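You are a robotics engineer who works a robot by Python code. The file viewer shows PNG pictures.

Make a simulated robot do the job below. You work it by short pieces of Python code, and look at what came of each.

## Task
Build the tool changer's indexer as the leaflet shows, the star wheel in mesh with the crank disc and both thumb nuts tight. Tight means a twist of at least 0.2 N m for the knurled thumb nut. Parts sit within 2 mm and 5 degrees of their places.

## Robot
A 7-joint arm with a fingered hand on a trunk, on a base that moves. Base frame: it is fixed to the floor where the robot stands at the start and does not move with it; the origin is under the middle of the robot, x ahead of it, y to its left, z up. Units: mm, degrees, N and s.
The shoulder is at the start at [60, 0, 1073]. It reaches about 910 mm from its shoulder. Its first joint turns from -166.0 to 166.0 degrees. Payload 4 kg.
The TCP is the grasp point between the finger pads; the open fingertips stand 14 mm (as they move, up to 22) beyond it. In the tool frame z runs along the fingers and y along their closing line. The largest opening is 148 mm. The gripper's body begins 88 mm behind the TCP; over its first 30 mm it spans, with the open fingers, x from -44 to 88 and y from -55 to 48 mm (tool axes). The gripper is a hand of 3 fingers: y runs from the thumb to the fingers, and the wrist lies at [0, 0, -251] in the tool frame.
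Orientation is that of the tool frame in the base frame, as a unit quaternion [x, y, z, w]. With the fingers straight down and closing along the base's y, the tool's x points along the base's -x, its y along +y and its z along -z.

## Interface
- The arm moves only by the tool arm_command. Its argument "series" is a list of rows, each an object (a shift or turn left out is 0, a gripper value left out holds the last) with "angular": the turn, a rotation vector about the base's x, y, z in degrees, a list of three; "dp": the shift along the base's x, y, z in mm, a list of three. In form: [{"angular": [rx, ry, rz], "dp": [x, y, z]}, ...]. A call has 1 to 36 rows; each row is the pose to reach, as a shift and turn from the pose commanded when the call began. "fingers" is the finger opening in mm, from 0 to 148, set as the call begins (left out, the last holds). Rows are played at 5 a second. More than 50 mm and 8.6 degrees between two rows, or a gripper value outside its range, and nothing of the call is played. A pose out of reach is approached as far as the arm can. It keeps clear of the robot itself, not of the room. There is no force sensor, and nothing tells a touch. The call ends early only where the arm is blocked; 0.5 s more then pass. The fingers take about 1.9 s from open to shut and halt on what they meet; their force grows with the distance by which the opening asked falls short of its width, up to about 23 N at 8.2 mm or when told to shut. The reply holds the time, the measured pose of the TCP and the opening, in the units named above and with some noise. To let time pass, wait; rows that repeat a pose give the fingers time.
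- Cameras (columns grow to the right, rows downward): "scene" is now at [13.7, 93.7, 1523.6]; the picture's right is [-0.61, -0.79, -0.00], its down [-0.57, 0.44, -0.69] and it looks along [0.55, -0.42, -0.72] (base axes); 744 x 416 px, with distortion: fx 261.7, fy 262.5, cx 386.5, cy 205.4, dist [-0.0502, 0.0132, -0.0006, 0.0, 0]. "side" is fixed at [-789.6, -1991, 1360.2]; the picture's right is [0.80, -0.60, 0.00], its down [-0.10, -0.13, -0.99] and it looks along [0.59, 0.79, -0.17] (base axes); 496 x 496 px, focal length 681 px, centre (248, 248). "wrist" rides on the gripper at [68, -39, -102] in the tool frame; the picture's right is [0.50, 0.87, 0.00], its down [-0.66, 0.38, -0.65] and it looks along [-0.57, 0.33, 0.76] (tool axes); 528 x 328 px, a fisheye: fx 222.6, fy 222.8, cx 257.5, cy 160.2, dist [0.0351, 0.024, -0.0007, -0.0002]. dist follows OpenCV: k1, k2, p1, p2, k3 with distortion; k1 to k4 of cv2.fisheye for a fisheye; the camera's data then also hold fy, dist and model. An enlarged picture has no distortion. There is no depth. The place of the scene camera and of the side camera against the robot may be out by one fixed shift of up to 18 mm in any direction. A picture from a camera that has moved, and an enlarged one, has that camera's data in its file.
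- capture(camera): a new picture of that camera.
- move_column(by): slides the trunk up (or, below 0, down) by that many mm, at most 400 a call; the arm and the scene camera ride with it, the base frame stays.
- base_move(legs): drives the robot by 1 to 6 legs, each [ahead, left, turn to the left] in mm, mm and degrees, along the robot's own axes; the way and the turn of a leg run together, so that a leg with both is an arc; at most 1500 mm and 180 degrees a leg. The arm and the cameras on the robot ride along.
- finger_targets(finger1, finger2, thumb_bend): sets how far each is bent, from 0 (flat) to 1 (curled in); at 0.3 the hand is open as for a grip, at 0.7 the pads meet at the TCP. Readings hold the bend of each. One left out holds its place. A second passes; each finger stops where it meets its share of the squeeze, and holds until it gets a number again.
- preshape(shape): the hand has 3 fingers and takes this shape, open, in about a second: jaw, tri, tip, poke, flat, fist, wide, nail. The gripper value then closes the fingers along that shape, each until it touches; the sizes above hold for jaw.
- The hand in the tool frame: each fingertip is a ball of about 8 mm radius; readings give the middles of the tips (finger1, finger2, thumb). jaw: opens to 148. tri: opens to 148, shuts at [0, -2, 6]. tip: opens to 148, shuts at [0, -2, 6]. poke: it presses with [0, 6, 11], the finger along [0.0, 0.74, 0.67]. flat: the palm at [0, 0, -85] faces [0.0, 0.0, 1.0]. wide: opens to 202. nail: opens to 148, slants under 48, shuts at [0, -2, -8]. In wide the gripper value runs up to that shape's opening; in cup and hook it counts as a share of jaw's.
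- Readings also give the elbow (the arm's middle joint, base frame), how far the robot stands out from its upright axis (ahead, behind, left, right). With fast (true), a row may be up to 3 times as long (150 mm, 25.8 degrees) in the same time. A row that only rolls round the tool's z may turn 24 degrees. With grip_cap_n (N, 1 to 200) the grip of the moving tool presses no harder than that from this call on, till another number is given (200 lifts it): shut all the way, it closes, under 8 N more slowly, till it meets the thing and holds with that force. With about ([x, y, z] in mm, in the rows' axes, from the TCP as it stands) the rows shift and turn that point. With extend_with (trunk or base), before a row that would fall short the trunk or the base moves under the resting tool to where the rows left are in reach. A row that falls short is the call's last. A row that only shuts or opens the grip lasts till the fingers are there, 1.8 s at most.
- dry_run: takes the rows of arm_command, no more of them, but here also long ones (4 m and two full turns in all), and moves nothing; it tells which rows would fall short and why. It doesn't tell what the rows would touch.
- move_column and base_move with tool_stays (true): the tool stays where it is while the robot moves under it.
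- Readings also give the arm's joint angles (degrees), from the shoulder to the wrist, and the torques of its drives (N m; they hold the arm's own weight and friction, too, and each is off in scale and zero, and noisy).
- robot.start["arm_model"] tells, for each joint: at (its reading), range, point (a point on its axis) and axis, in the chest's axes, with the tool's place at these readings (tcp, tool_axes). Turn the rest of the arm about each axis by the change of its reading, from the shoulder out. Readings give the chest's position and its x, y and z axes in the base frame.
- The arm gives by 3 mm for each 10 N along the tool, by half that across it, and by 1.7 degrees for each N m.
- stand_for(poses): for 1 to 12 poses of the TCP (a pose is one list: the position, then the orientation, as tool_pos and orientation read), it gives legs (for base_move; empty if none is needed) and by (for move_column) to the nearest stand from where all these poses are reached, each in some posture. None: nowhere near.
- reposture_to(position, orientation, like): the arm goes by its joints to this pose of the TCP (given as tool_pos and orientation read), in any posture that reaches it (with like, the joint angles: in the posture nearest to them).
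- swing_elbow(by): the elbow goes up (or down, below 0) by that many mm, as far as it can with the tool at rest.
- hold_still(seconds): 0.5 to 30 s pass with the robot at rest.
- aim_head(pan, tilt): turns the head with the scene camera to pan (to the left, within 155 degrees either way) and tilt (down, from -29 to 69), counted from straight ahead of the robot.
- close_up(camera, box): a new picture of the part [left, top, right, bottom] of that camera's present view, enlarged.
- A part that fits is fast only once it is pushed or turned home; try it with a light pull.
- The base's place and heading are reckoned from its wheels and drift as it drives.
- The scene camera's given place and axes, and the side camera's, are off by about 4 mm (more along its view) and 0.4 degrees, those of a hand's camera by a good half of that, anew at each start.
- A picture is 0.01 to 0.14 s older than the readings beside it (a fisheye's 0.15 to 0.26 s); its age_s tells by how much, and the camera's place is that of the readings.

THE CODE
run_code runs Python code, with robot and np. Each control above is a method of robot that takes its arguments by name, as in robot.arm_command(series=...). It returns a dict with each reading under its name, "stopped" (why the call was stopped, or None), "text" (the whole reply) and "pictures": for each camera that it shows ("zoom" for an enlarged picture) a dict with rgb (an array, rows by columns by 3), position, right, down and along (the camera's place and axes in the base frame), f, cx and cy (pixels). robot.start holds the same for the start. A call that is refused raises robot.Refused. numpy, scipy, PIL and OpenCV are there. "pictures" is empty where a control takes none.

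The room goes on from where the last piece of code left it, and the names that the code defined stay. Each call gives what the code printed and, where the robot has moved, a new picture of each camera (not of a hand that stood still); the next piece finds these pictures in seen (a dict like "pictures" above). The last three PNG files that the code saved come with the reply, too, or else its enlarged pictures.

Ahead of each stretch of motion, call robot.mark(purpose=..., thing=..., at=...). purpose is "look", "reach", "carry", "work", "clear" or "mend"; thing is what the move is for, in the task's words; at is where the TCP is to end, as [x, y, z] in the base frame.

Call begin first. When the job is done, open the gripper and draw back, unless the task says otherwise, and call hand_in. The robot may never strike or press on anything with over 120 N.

Request:
begin()

```text
The code runs in /workdir/runs/start0.
clock: 0.0
tool_pos: [114.5, -292.4, 1109.9]
orientation: [0.0, 1.0, -0.001, -0.001]
opening: 147.9
shape: jaw
bend: [0.3, 0.3, 0.3]
fingertips: [[70.6, 41.6, 6.1], [-70.5, 40.3, 5.8], [-0.3, -83.1, 6.1]]
joint angles: [-7.2, -33.7, -59.5, 115.4, -28.7, 84.1, -134.3]
joint torques: [0.22, 4.09, 3.46, -6.26, -0.09, 0.03, 0.01]
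elbow: [-104.2, -51.5, 1360.8]
trunk travel left (down, up): [-508.0, 82.0]
robot x, y, heading: [1.4, 1.8, 0.0]
stands out: [261.0, 285.0, 320.0, 383.0]
chest position: [0.7, 0.6, 1072.8]
chest axes: [[1.0, 0.0, 0.0001], [0.0, 1.0, 0.0], [-0.0001, 0.0, 1.0]]
head pan, tilt: [-37.8, 46.4]
at 0 s; pictures: scene, wrist, side
```

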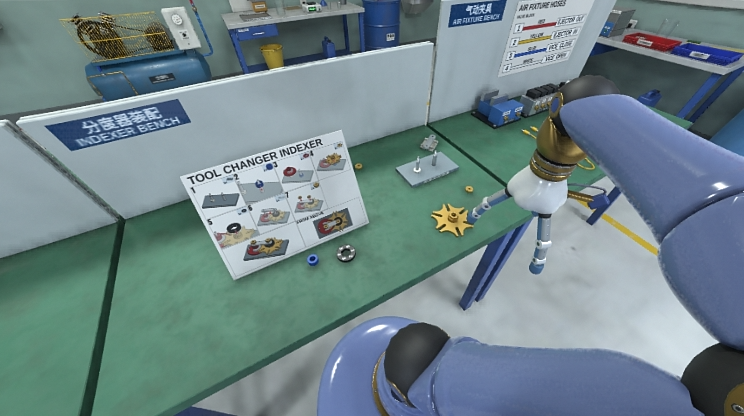

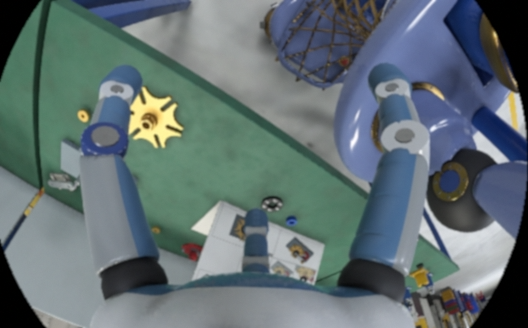

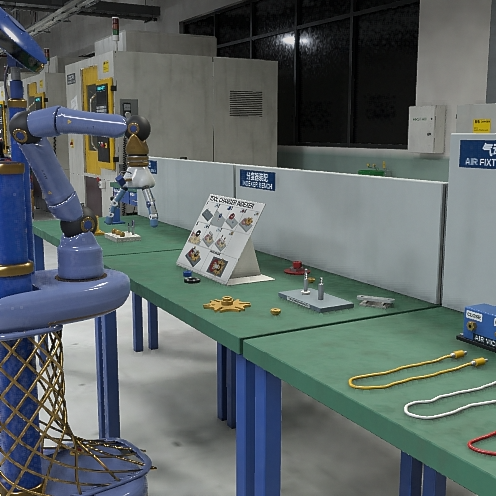

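```python
from PIL import Image
import cv2, json
print({k:v for k,v in robot.start.items() if k not in ('pictures',)})
def save(p,name):
    Image.fromarray(p['rgb']).save(name)
r=robot.close_up(camera='scene',box=[175,125,375,285])
p=r['pictures']['zoom']; print({k:v for k,v in p.items() if k!='rgb'}, p['rgb'].shape); save(p,'a.png')
r=robot.close_up(camera='scene',box=[370,120,500,250])
p=r['pictures']['zoom']; save(p,'b.png')
r=robot.close_up(camera='side',box=[170,230,410,350])
p=r['pictures']['zoom']; save(p,'c.png')
```

```text
{'stopped': None, 'text': 'clock: 0.0\ntool_pos: [114.5, -292.4, 1109.9]\norientation: [0.0, 1.0, -0.001, -0.001]\nopening: 147.9\nshape: jaw\nbend: [0.3, 0.3, 0.3]\nfingertips: [[70.6, 41.6, 6.1], [-70.5, 40.3, 5.8], [-0.3, -83.1, 6.1]]\njoint angles: [-7.2, -33.7, -59.5, 115.4, -28.7, 84.1, -134.3]\njoint torques: [0.22, 4.09, 3.46, -6.26, -0.09, 0.03, 0.01]\nelbow: [-104.2, -51.5, 1360.8]\ntrunk travel left (down, up): [-508.0, 82.0]\nrobot x, y, heading: [1.4, 1.8, 0.0]\nstands out: [261.0, 285.0, 320.0, 383.0]\nchest position: [0.7, 0.6, 1072.8]\nchest axes: [[1.0, 0.0, 0.0001], [0.0, 1.0, 0.0], [-0.0001, 0.0, 1.0]]\nhead pan, tilt: [-37.8, 46.4]', 'clock': 0.0, 'tool_pos': [114.5, -292.4, 1109.9], 'orientation': [0.0, 1.0, -0.001, -0.001], 'opening': 147.9, 'shape': 'jaw', 'bend': [0.3, 0.3, 0.3], 'fingertips': [[70.6, 41.6, 6.1], [-70.5, 40.3, 5.8], [-0.3, -83.1, 6.1]], 'joint angles': [-7.2, -33.7, -59.5, 115.4, -28.7, 84.1, -134.3], 'joint torques': [0.22, 4.09, 3.46, -6.26, -0.09, 0.03, 0.01], 'elbow': [-104.2, -51.5, 1360.8], 'trunk travel left (down, up)': [-508.0, 82.0], 'robot x, y, heading': [1.4, 1.8, 0.0], 'stands out': [261.0, 285.0, 320.0, 383.0], 'chest position': [0.7, 0.6, 1072.8], 'chest axes': [[1.0, 0.0, 0.0001], [0.0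, 1.0, 0.0], [-0.0001, 0.0, 1.0]], 'head pan, tilt': [-37.8, 46.4], 'arm_model': {'at': [-7.21, -33.7, -59.52, 115.43, -28.74, 84.07, -134.27], 'range': [[-164.0, 164.0], [-84.0, 118.0], [-147.0, 147.0], [2.0, 147.0], [-164.0, 164.0], [-115.0, 115.0], [-172.0, 172.0]], 'point': [[60.1, 0.0, -161.7], [60.1, 0.0, 0.2], [4.5, -7.0, 84.2], [-105.9, -52.7, 290.5], [-42.1, -139.5, 311.7], [114.5, -292.2, 289.0], [114.5, -292.2, 219.0]], 'axis': [[-0.0001, 0.0, -1.0], [-0.1256, 0.9921, 0.0], [-0.5503, -0.0697, 0.832], [0.6477, 0.5932, 0.4781], [0.7122, -0.6944, -0.1033], [0.6981, 0.716, -0.0001], [0.0, -0.0002, -1.0]], 'slides': [False, False, False, False, False, False, False], 'tcp': [114.5, -292.2, 38.3], 'tool_axes': [[-1.0, 0.0001, 0.0], [0.0001, 1.0, -0.0002], [0.0, -0.0002, -1.0]]}}
{'position': array([  13.7,   93.7, 1523.6]), 'right': array([-6.132e-01, -7.900e-01, -1.000e-04]), 'down': array([-0.5716,  0.4437, -0.6903]), 'along': array([ 0.5453, -0.4232, -0.7236]), 'f': 662.1, 'cx': 662.9, 'cy': 209.0, 'age_s': 0.047} (417, 744, 3)
at 0 s; pictures: a.png, b.png, c.png
```

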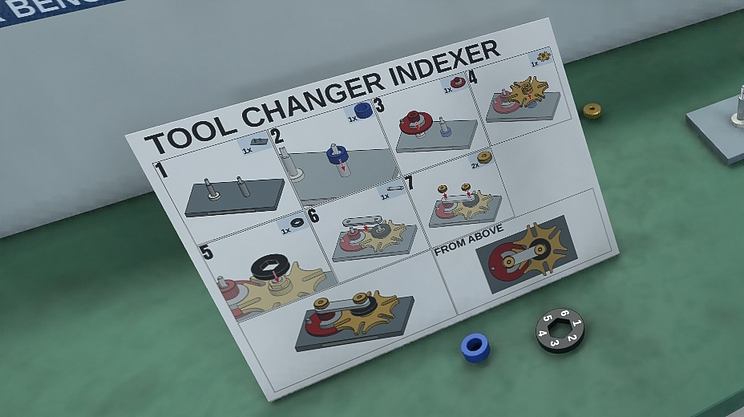

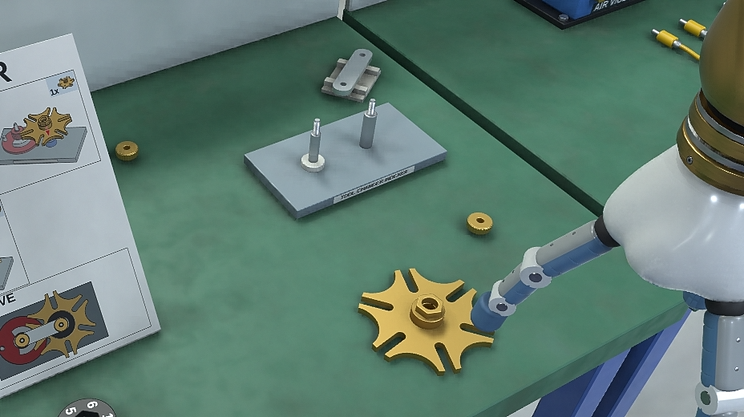

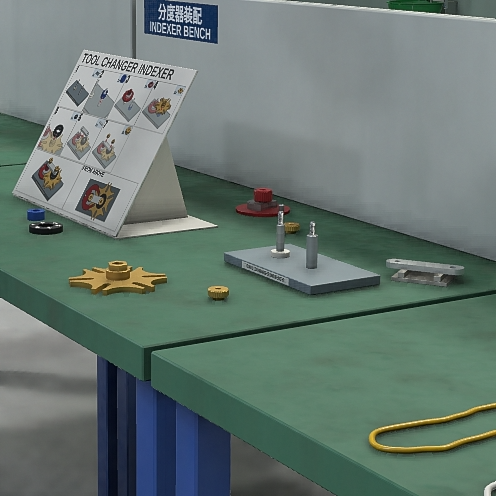

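```python
def zoom(cam,box,name=None,up=1):
    r=robot.close_up(camera=cam,box=[float(b) for b in box])
    p=r['pictures']['zoom']
    if name:
        im=Image.fromarray(p['rgb'])
        if up!=1: im=im.resize((int(im.width*up),int(im.height*up)),Image.LANCZOS)
        im.save(name)
    return p
zoom('scene',[185,160,285,220],'a.png',1.6)
zoom('scene',[260,135,360,195],'b.png',1.6)
zoom('scene',[205,195,305,255],'c.png',1.6)
```

```text
at 0 s; pictures: a.png, b.png, c.png
```

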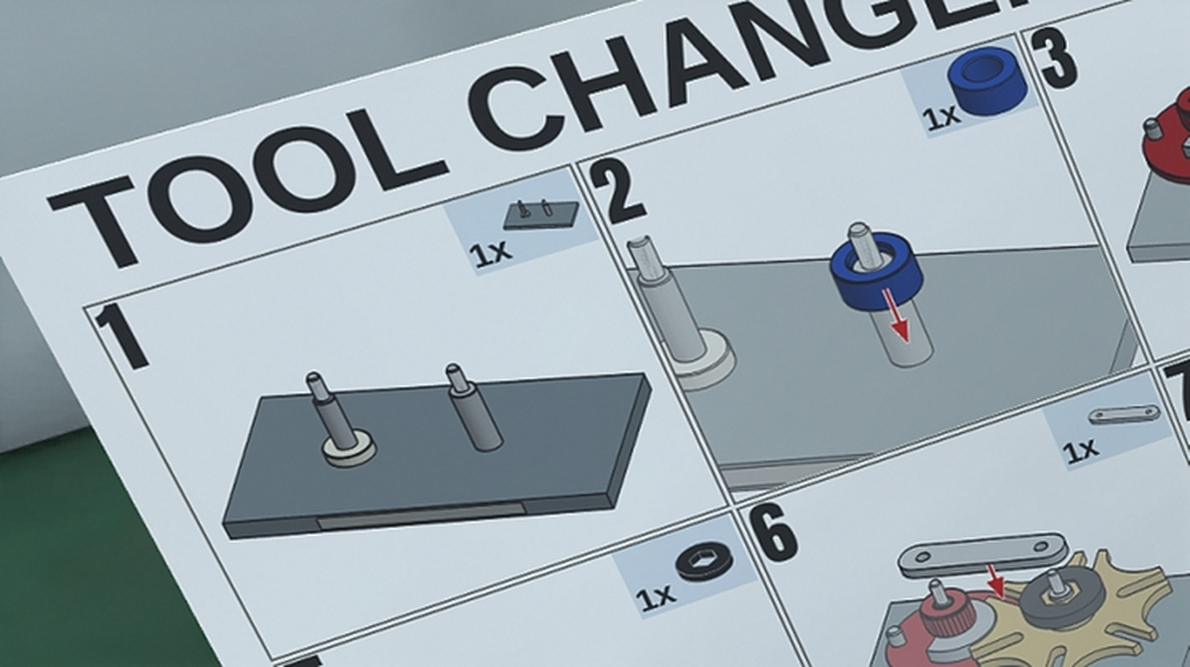

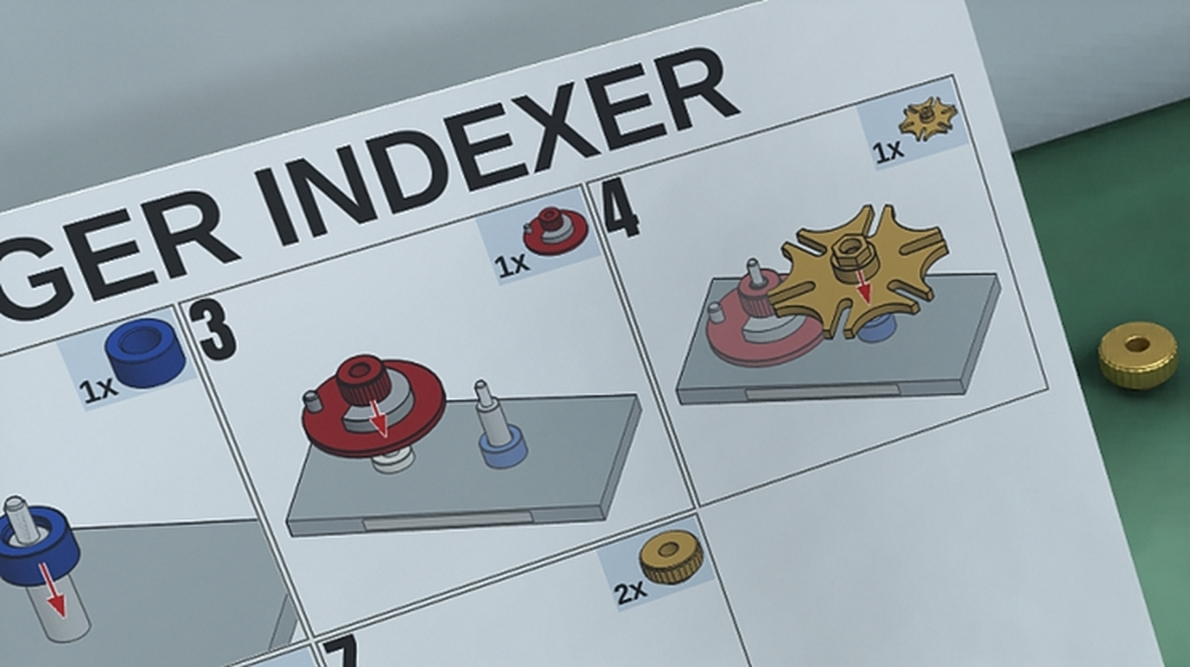

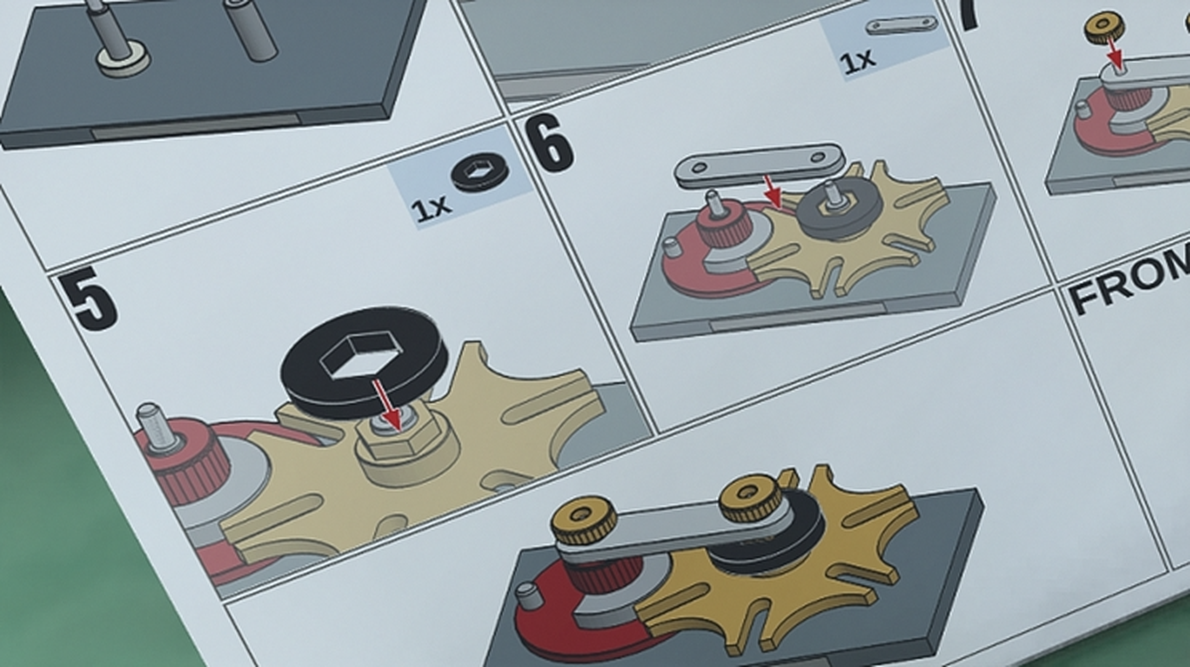

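```python
zoom('scene',[230,225,310,270],'a.png',1.6)
zoom('scene',[295,200,375,245],'b.png',1.6)
zoom('scene',[255,180,335,225],'c.png',1.6)
```

```text
at 0 s; pictures: a.png, b.png, c.png
```

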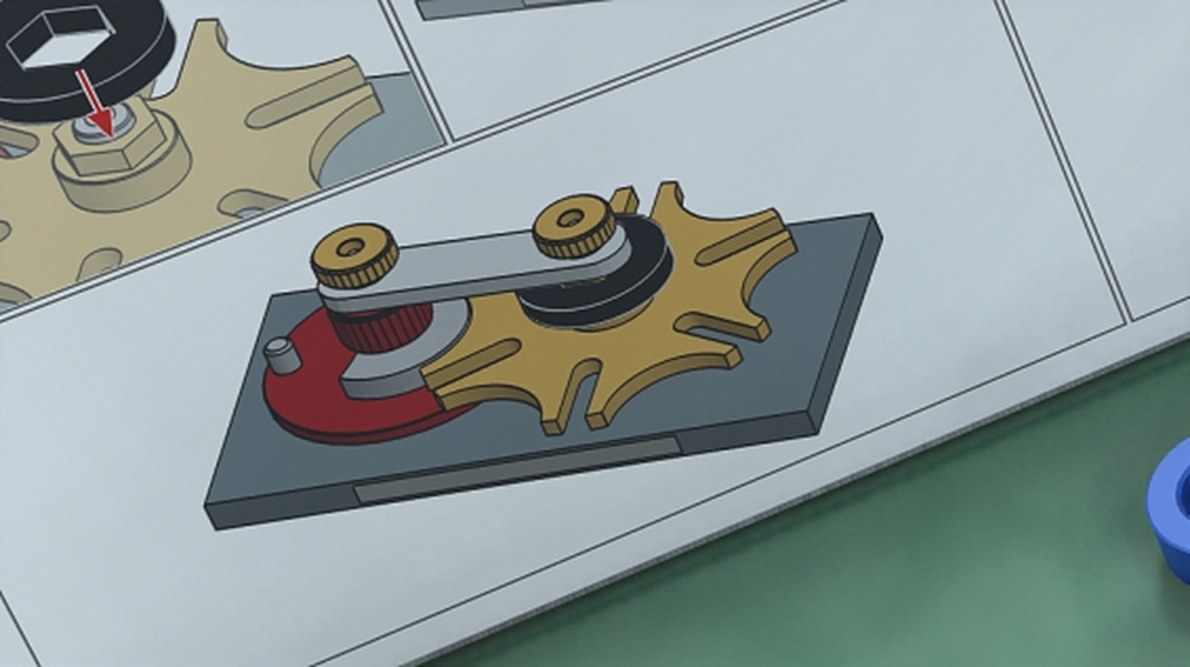

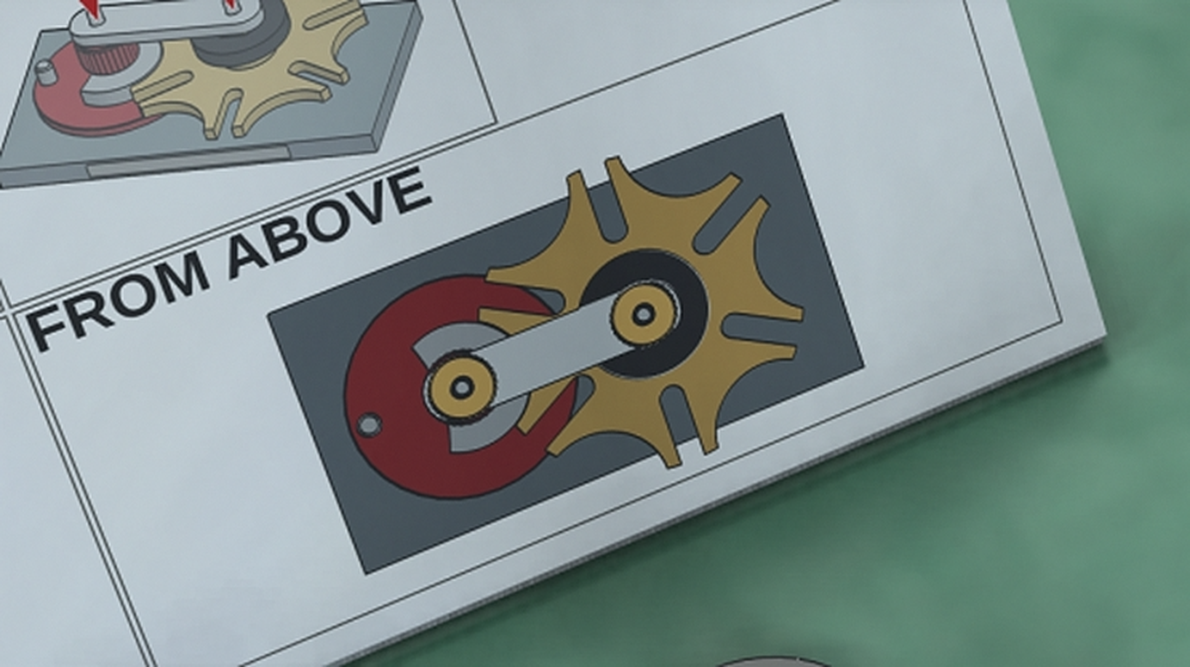

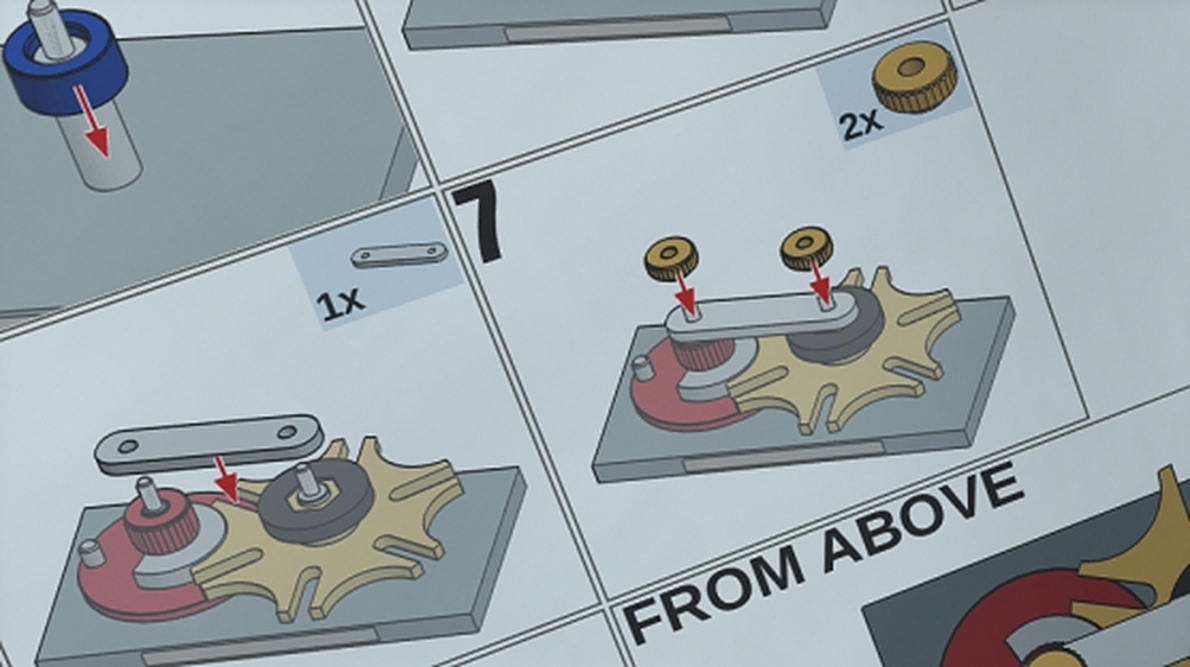

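```python
Z={}
Z['s_plate']=zoom('scene',[385,135,470,190],'a.png',1.6)
Z['d_plate']=zoom('side',[270,245,400,330],'b.png',2)
Z['s_star']=zoom('scene',[415,180,495,240],'c.png',1.6)
for k in Z: print(k,Z[k]['rgb'].shape,Z[k]['f'],Z[k]['cx'],Z[k]['cy'])
```

```text
s_plate (417, 744, 3) 1971.7 60.2 532.6
d_plate (496, 496, 3) 2599.7 -83.9 97.3
s_star (417, 744, 3) 1805.5 -104.4 176.2
at 0 s; pictures: a.png, b.png, c.png
```

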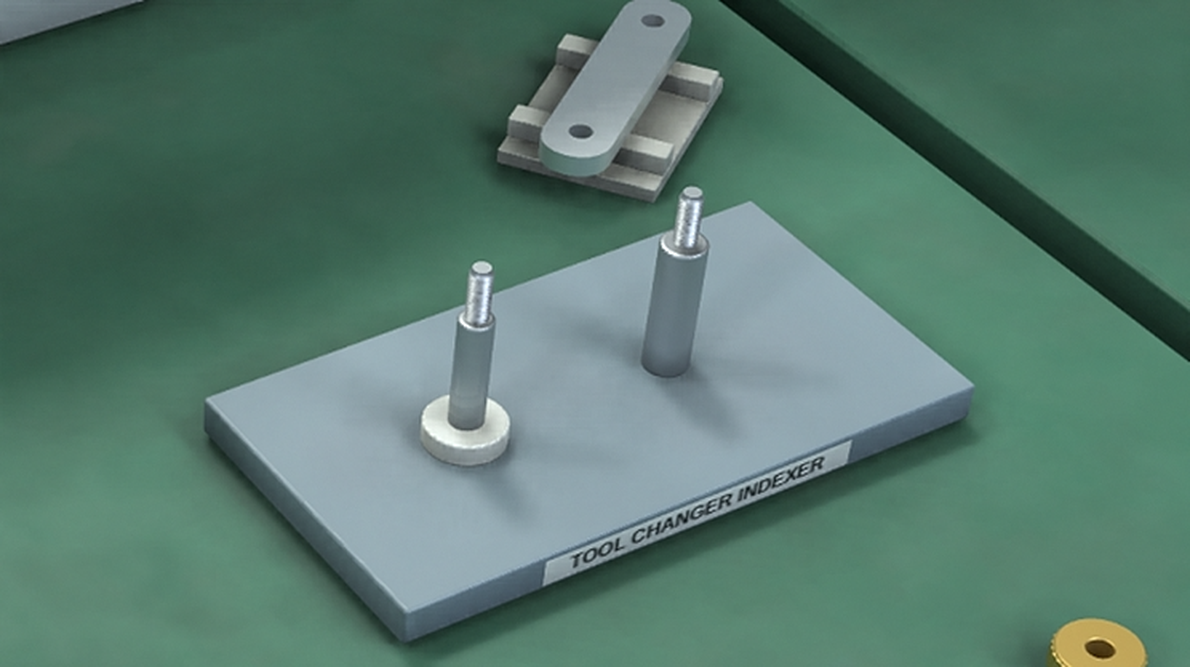

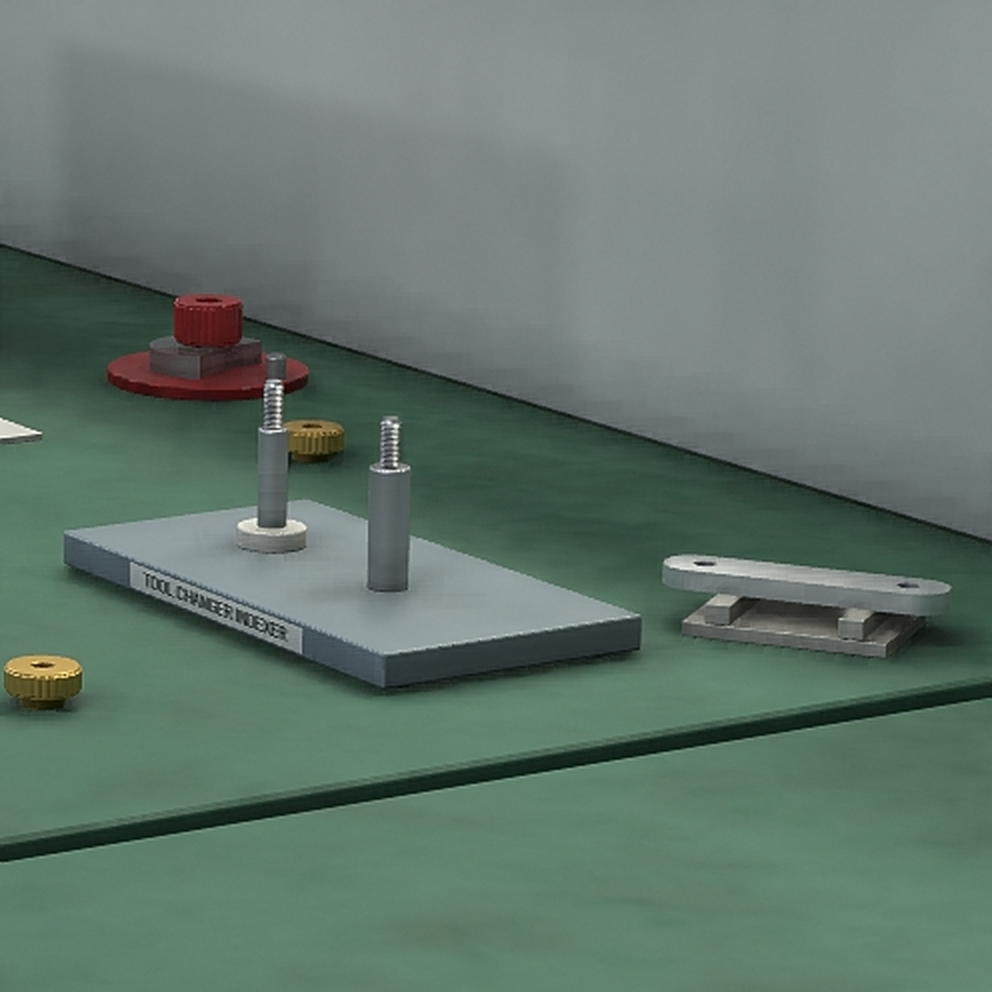

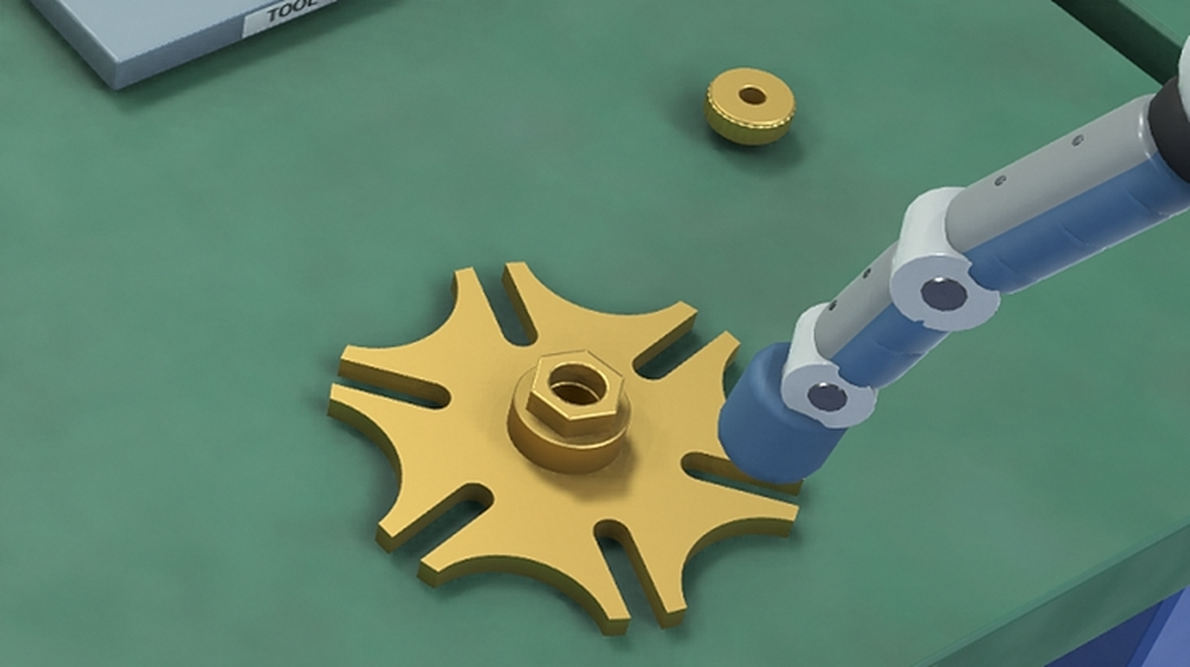

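```python
def ray(p,u,v,up=1):
    # pinhole (zoom) picture; u,v in upscaled coordinates
    u=(u+0.5)/up-0.5; v=(v+0.5)/up-0.5
    d=np.array(p['along'])+np.array(p['right'])*(u-p['cx'])/p['f']+np.array(p['down'])*(v-p['cy'])/p.get('fy',p['f'])
    return np.array(p['position'],float), d/np.linalg.norm(d)
def tri(rays):
    A=np.zeros((3,3));b=np.zeros(3)
    for o,d in rays:
        M=np.eye(3)-np.outer(d,d);A+=M;b+=M@o
    X=np.linalg.solve(A,b)
    return X,[float(np.linalg.norm(np.cross(X-o,d))) for o,d in rays]
def onz(r,z):
    o,d=r; return o+d*(z-o[2])/d[2]
def proj(p,X,up=1):
    d=np.atleast_2d(X)-np.array(p['position'])
    z=d@np.array(p['along'])
    u=p['cx']+p['f']*(d@np.array(p['right']))/z; v=p['cy']+p.get('fy',p['f'])*(d@np.array(p['down']))/z
    return np.c_[(u+0.5)*up-0.5,(v+0.5)*up-0.5]
np.set_printoptions(precision=2,suppress=True,linewidth=160)
pairs={'Atop':((482,268),(274,381)),'Btop':((692,192),(391,418)),'Ash':((476,320),(273,430)),'Bsh':((685,245),(390,467)),
'c_fl':((408,613),(64,533)),'c_fr':((974,385),(386,657)),'c_br':((750,202),(641,617)),'c_bl':((205,400),(305,500)),'c_fl_b':((406,642),(64,563)),'c_fr_b':((969,413),(386,688)),
'h1':((580,131),(705,564)),'h2':((652,21),(908,584)),'nut1':((1099,647),(43,664))}
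for k,(a,b) in pairs.items():
    print(k,*tri([ray(Z['s_plate'],*a,1.6),ray(Z['d_plate'],*b,2)]))
S0={k:robot.capture(camera=k)['pictures'][k] for k in ('scene','wrist','side')}
for k in S0: print(k,{a:b for a,b in S0[k].items() if a!='rgb'})
```

```text
Atop [ 568.43 -486.34  947.19] [2.1911626019323083, 2.191162601932425]
Btop [ 557.38 -565.62  947.22] [2.306642898150025, 2.3066428981497644]
Ash [ 568.48 -486.27  927.44] [2.3378029818894817, 2.3378029818895762]
Bsh [ 556.94 -565.75  927.77] [1.931197555265332, 1.9311975552653502]
c_fl [ 518.06 -417.75  879.48] [2.079473818342032, 2.079473818342007]
c_fr [ 487.86 -638.98  879.02] [2.1582811772565567, 2.158281177256815]
c_br [ 604.32 -654.53  879.81] [2.497238277456315, 2.4972382774565154]
c_bl [ 634.71 -433.34  880.29] [2.5451850245240975, 2.54518502452383]
c_fl_b [ 518.02 -418.1   867.23] [2.2055499669495013, 2.2055499669497136]
c_fr_b [ 487.51 -639.6   867.44] [2.0750921982918453, 2.0750921982916934]
h1 [ 664.96 -629.64  886.93] [2.7831768432808555, 2.783176843280768]
h2 [ 700.67 -700.63  887.47] [2.554673417012298, 2.5546734170120544]
nut1 [ 380.09 -572.31  879.04] [1.7286499278280119, 1.7286499278282652]
scene {'position': array([  13.7,   93.7, 1523.6]), 'right': array([-0.61, -0.79, -0.  ]), 'down': array([-0.57,  0.44, -0.69]), 'along': array([ 0.55, -0.42, -0.72]), 'f': 261.7, 'cx': 386.5, 'cy': 205.4, 'fy': 262.5, 'dist': array([-0.05,  0.01, -0.  ,  0.  ,  0.  ]), 'model': 'radial', 'age_s': 0.047}
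wrist {'position': array([  45.8, -331.2, 1212.7]), 'right': array([-0.5 ,  0.87,  0.  ]), 'down': array([0.66, 0.38, 0.65]), 'along': array([ 0.57,  0.33, -0.76]), 'f': 222.6, 'cx': 257.5, 'cy': 160.2, 'fy': 222.8, 'dist': array([ 0.04,  0.02, -0.  , -0.  ]), 'model': 'fisheye', 'age_s': 0.164}
side {'position': array([ -789.6, -1991. ,  1360.2]), 'right': array([ 0.8, -0.6,  0. ]), 'down': array([-0.1 , -0.13, -0.99]), 'along': array([ 0.59,  0.79, -0.17]), 'f': 681.4, 'cx': 248.0, 'cy': 248.0, 'age_s': 0.037}
at 0 s; pictures: none, as the robot has not moved
```

```python
Z['s_small']=zoom('scene',[295,230,365,275],'a.png',1.6)
Z['d_small']=zoom('side',[175,255,295,335],'b.png',2)
Z['d_crank']=zoom('side',[270,245,330,305],'c.png',2)
def undist_ray(p,u,v):
    K=np.array([[p['f'],0,p['cx']],[0,p.get('fy',p['f']),p['cy']],[0,0,1.]])
    pt=np.array([[[u,v]]],float)
    if p.get('model')=='fisheye': q=cv2.fisheye.undistortPoints(pt,K,np.array(p['dist'],float))[0,0]
    elif p.get('model')=='radial': q=cv2.undistortPoints(pt,K,np.array(p['dist'],float))[0,0]
    else: q=np.array([(u-p['cx'])/p['f'],(v-p['cy'])/p['f']])
    d=np.array(p['along'])+np.array(p['right'])*q[0]+np.array(p['down'])*q[1]
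    return np.array(p['position'],float), d/np.linalg.norm(d)
for n,uv in {'edge1':(180,408),'edge2':(350,322),'edge3':(520,222),'back1':(125,218),'back2':(428,123),'leaf_bl':(235,279),'leaf_br':(369,222),'star':(452,220),'blue':(313,261),'dial':(346,254),'nut2':(358,167)}.items():
    print(n,onz(undist_ray(S0['scene'],*uv),867))
```

```text
edge1 [315.7 394.9 867. ]
edge2 [251.88  22.28 867.  ]
edge3 [ 177.64 -592.75  867.  ]
back1 [1012.69  457.87  867.  ]
back2 [ 828.92 -801.14  867.  ]
leaf_bl [543.86 215.05 867.  ]
leaf_br [ 484.5 -199.2  867. ]
star [ 323.31 -420.44  867.  ]
blue [463.66  14.3  867.  ]
dial [425.56 -74.45 867.  ]
nut2 [ 747.76 -330.38  867.  ]
at 0 s; pictures: a.png, b.png, c.png
```

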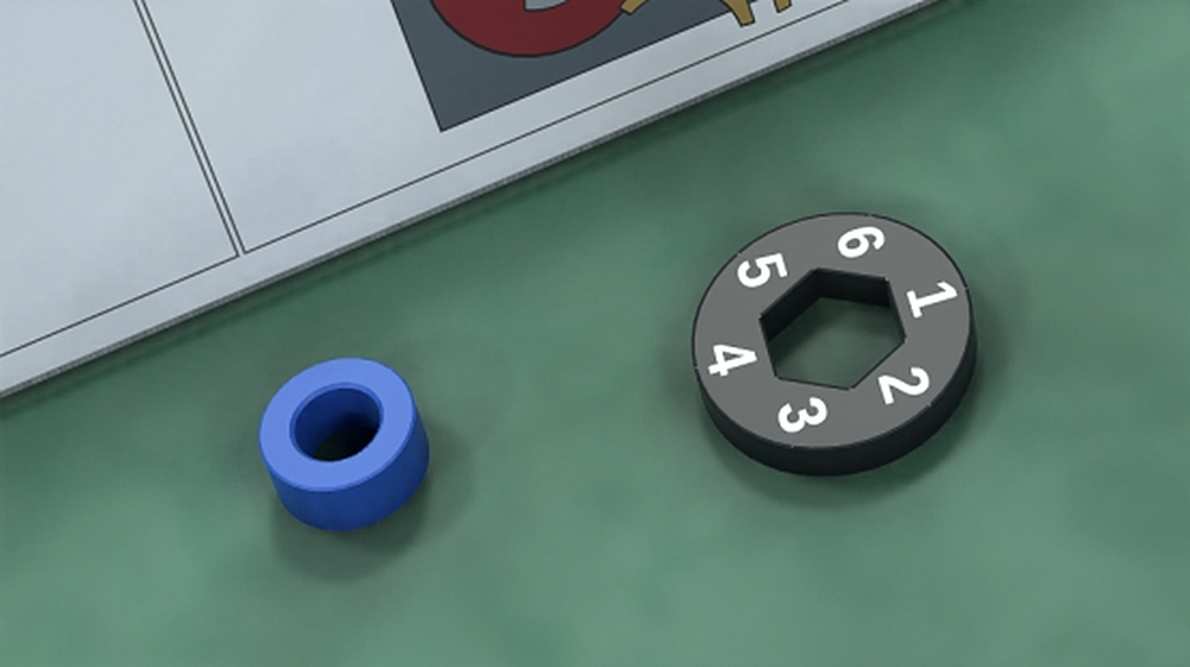

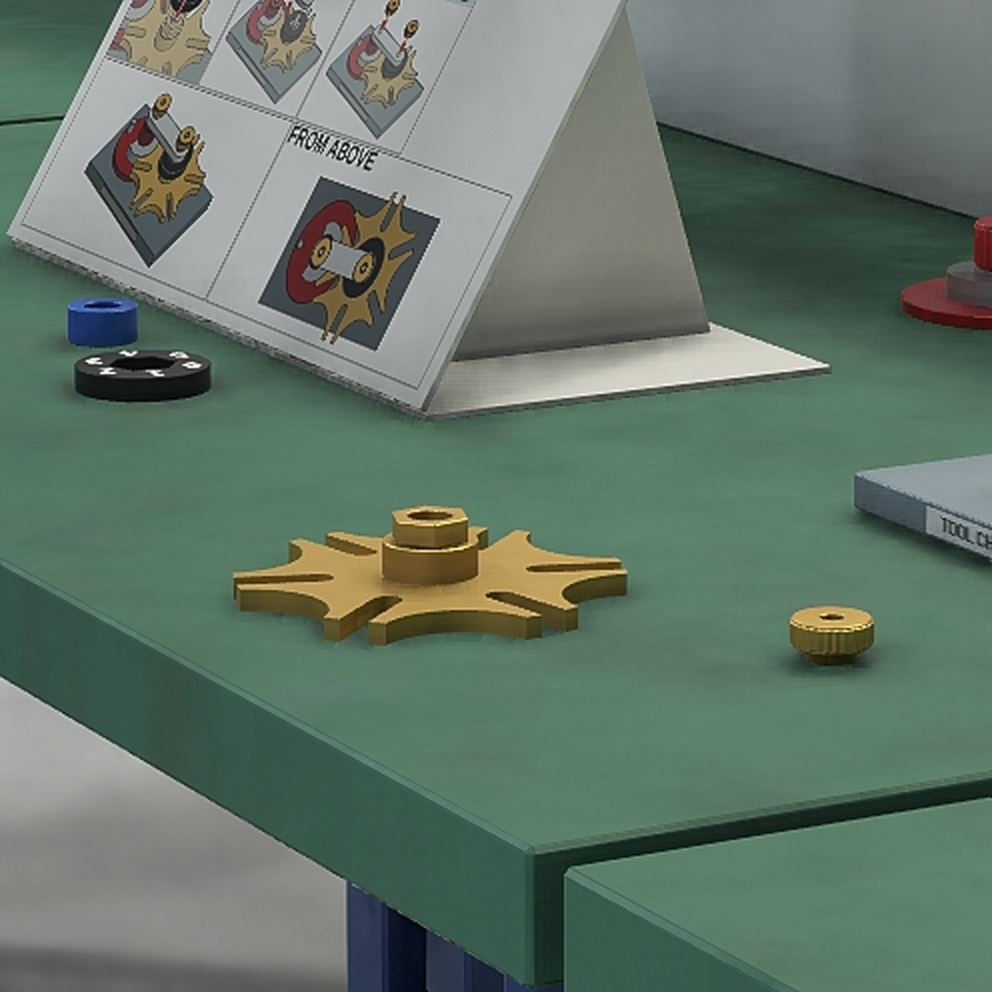

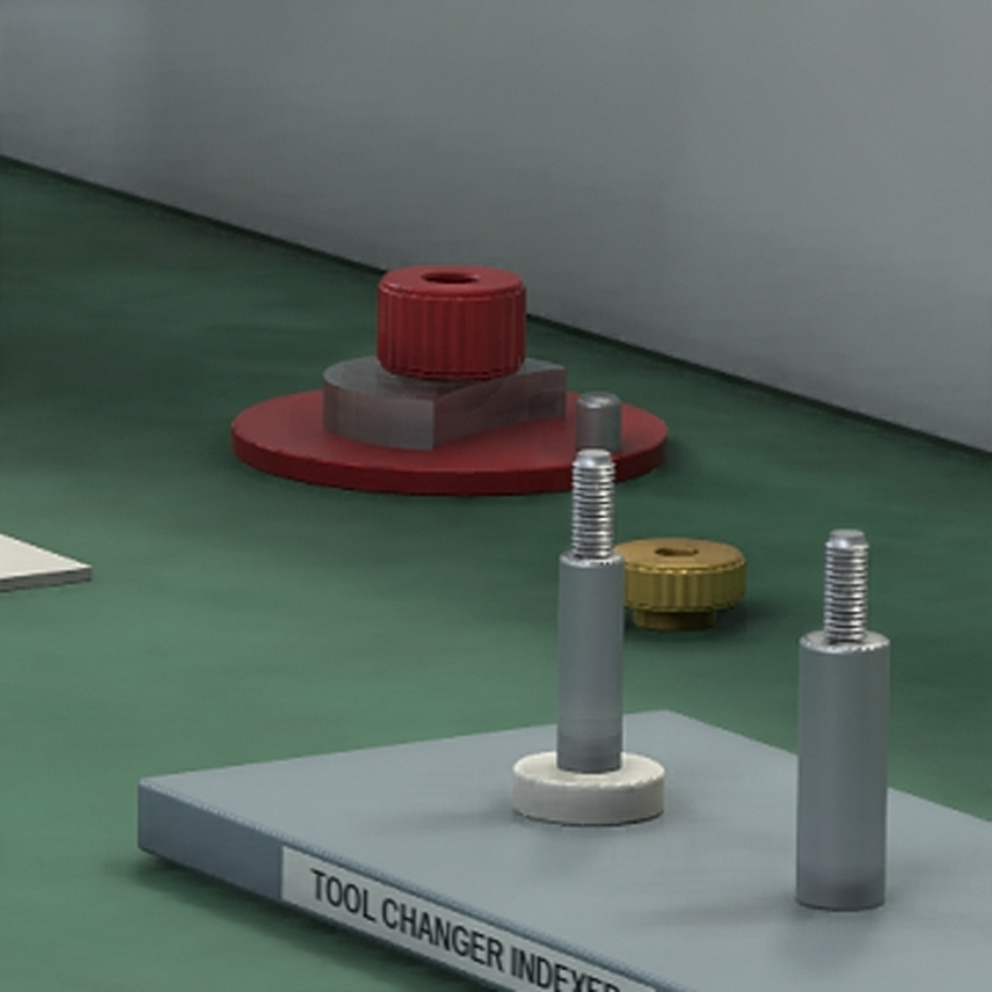

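```python
Z['d_robot']=zoom('side',[0,200,296,496],'a.png',2)
Z['w_crank']=zoom('wrist',[130,200,250,290],'b.png',2)
print('crank disc centre top', onz(ray(Z['d_crank'],450,437,2),873), onz(ray(Z['d_crank'],450,437,2),872))
print('nut2',onz(ray(Z['d_crank'],677,551,2),879))
print('blue',tri([ray(Z['s_small'],337,424,1.6),ray(Z['d_small'],102,305,2)]))
print('dial',tri([ray(Z['s_small'],833,329,1.6),ray(Z['d_small'],143,362,2)]))
print('star',tri([ray(Z['s_star'],578,384,1.6),ray(Z['d_small'],430,515,2)]))
print('leaf foot',onz(ray(Z['d_small'],830,372,2),867),onz(ray(Z['d_small'],426,420,2),867),onz(ray(Z['d_small'],715,325,2),869))
print('leaf top right',tri([undist_ray(S0['scene'],342,130),undist_ray(S0['side'],265,204)]))
print('leaf top left',tri([undist_ray(S0['scene'],180,177),undist_ray(S0['side'],210,194)]))
print('bench corner',onz(ray(Z['d_small'],532,850,2),867),onz(ray(Z['d_small'],0,562,2),867))
```

```text
crank disc centre top [ 791.03 -191.43  873.  ] [ 794.28 -187.74  872.  ]
nut2 [ 731.88 -329.    879.  ]
blue (array([460.29,  14.64, 879.85]), [2.131328820147227, 2.131328820147314])
dial (array([423.78, -74.29, 874.72]), [1.6236248977756071, 1.62362489777559])
star (array([ 322.03, -420.89,  892.54]), [1.3573532759970326, 1.3573532759969298])
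leaf foot [ 654.97 -234.36  867.  ] [ 470.22 -207.12  867.  ] [ 669.92 -138.66  869.  ]
leaf top right (array([ 623.21, -217.54, 1129.13]), [2.084378468898007, 2.0843784688979494])
leaf top left (array([ 681.21,  196.29, 1130.53]), [2.3891604874597334, 2.3891604874593764])
bench corner [ 162.1  -696.53  867.  ] [ 216.45 -302.81  867.  ]
at 0 s; pictures: a.png, b.png
```

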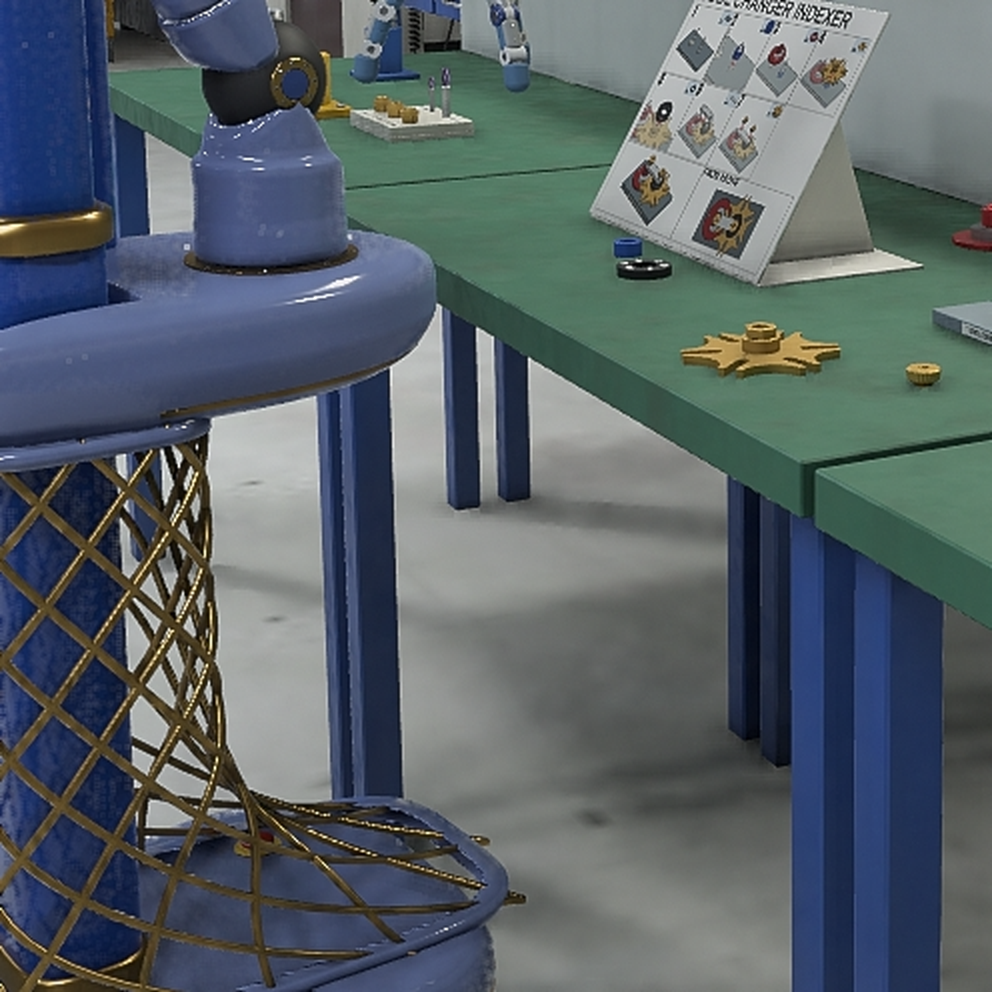

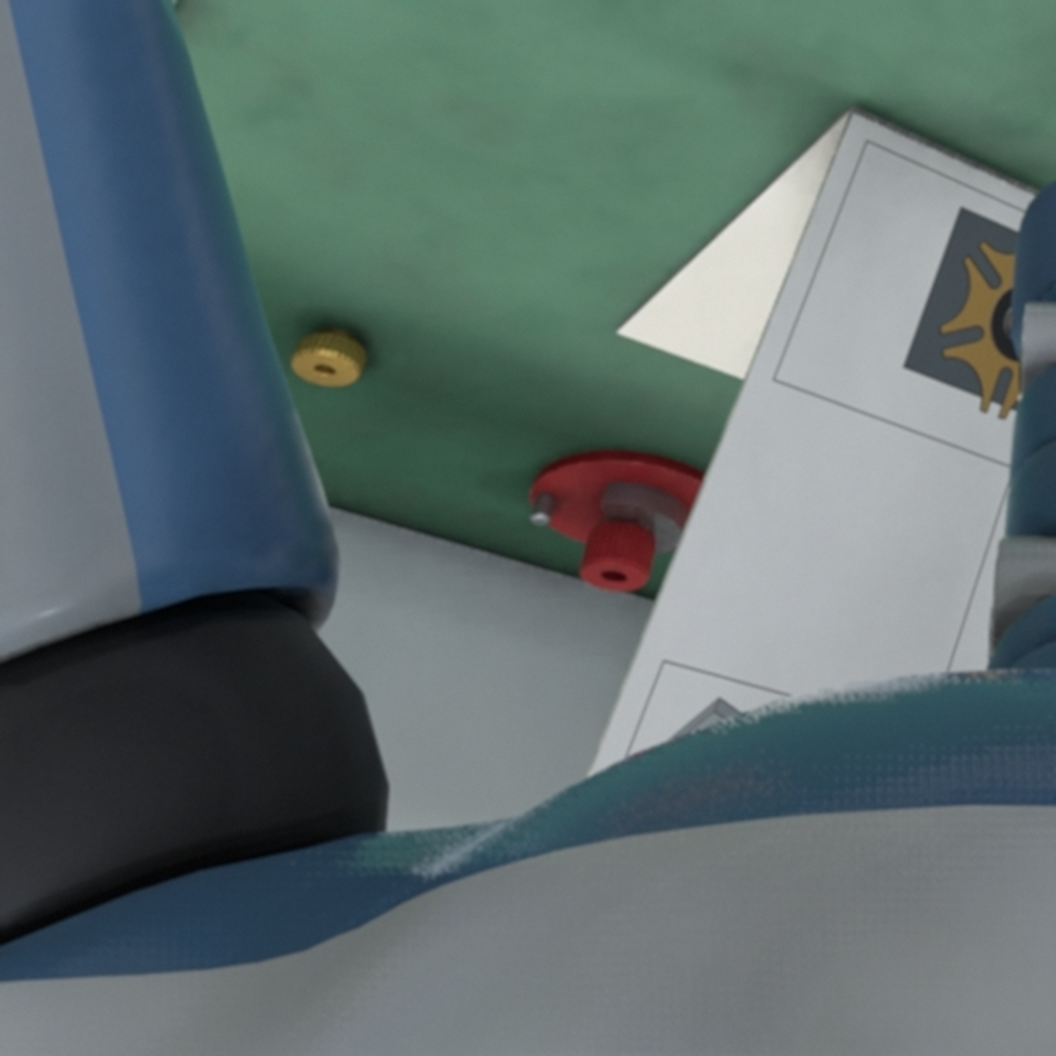

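```python
from scipy.spatial.transform import Rotation as Rot
R_DOWN=np.array([[-1,0,0],[0,1,0],[0,0,-1.]])
def Rz(a): return Rot.from_euler('z',a,degrees=True).as_matrix()
def Rdown(yaw): return Rz(yaw)@R_DOWN
def pose(p,R): return [float(x) for x in p]+[float(x) for x in Rot.from_matrix(R).as_quat()]
P={'blue':(460,15,880),'dial':(424,-74,878),'star':(322,-421,888),'nut1':(380,-572,880),'nut2':(732,-329,880),'crank':(791,-191,903),'bridge':(683,-665,890),'A':(568,-486,960),'B':(557,-566,960)}
def sf(keys,yaw=0):
    try:
        r=robot.stand_for(poses=[pose(P[k],Rdown(yaw)) for k in keys]); print(keys,r['text'])
    except Exception as e: print(keys,'ERR',e)
sf(['crank']); sf(['crank','A']); sf(list(P)); sf(['A','B']); sf(['A','B','bridge','nut2','nut1','star']); sf(['blue','B'])
# platform silhouettes
def axdist(r,c):
    o,d=r; s=((c[0]-o[0])*d[0]+(c[1]-o[1])*d[1])/(d[0]**2+d[1]**2); X=o+d*s
    return np.hypot(X[0]-c[0],X[1]-c[1]),X
for n,uv in {'nose':(437,295),'nose_low':(420,345),'nose_bot':(385,370),'ring':(208,428),'armbase':(345,220),'base':(510,895),'spike':(526,898),'basket':(215,600),'col':(105,280)}.items():
    print(n,axdist(ray(Z['d_robot'],*uv,2),(60,0)))
```

```text
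['crank'] legs: [[300.0, -75.0, 0.0], [0.0, 0.0, 15.0]]
by: -200.0
['crank', 'A'] legs: [[300.0, -150.0, 0.0], [0.0, 0.0, 15.0]]
by: -200.0
['blue', 'dial', 'star', 'nut1', 'nut2', 'crank', 'bridge', 'A', 'B'] legs: [[225.0, -300.0, 0.0]]
by: -200.0
['A', 'B'] legs: [[225.0, -300.0, 0.0]]
by: -200.0
['A', 'B', 'bridge', 'nut2', 'nut1', 'star'] legs: [[225.0, -300.0, 0.0]]
by: -200.0
['blue', 'B'] legs: [[225.0, -300.0, 0.0]]
by: -200.0
nose (np.float64(148.53670776189352), array([192.3 , -67.53, 872.71]))
nose_low (np.float64(131.1436967541615), array([177.28, -58.68, 824.19]))
nose_bot (np.float64(97.52653597274966), array([147.89, -42.28, 800.79]))
ring (np.float64(68.12610505220177), array([ -3.47,  24.75, 754.42]))
armbase (np.float64(65.20078640055523), array([119.17, -27.38, 947.91]))
base (np.float64(203.1105948221218), array([238.51, -96.89, 256.91]))
spike (np.float64(218.87942082487132), array([ 251.6 , -105.82,  253.29]))
basket (np.float64(69.11917335915217), array([ -4.41,  25.08, 584.52]))
col (np.float64(153.26503904929984), array([-84.87,  50.02, 903.65]))
at 0 s; pictures: scene, wrist, side
```

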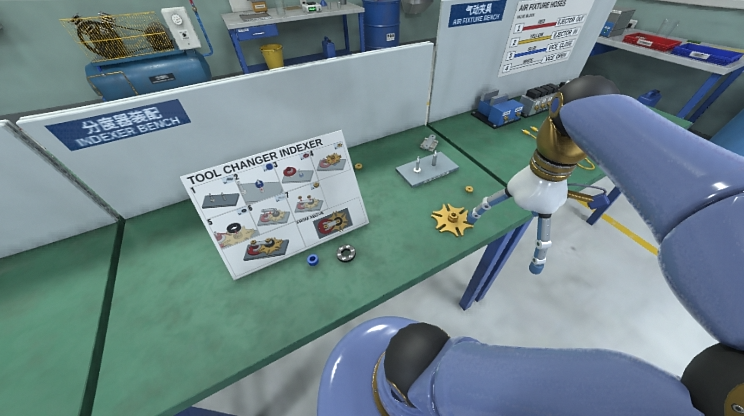

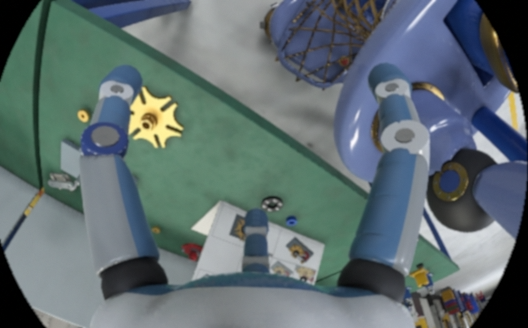

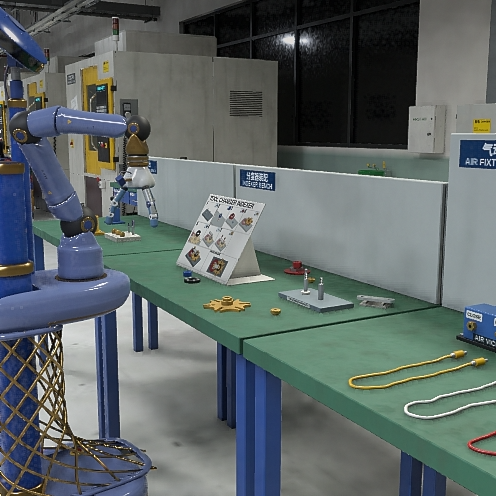

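```python
Z['s_leg']=zoom('scene',[430,200,570,320],'a.png',1.6)
Z['d_plat']=zoom('side',[0,240,140,380],'b.png',2)
Z['w_base']=zoom('wrist',[230,0,430,130],'c.png',2)
```

```text
at 0 s; pictures: a.png, b.png, c.png
```

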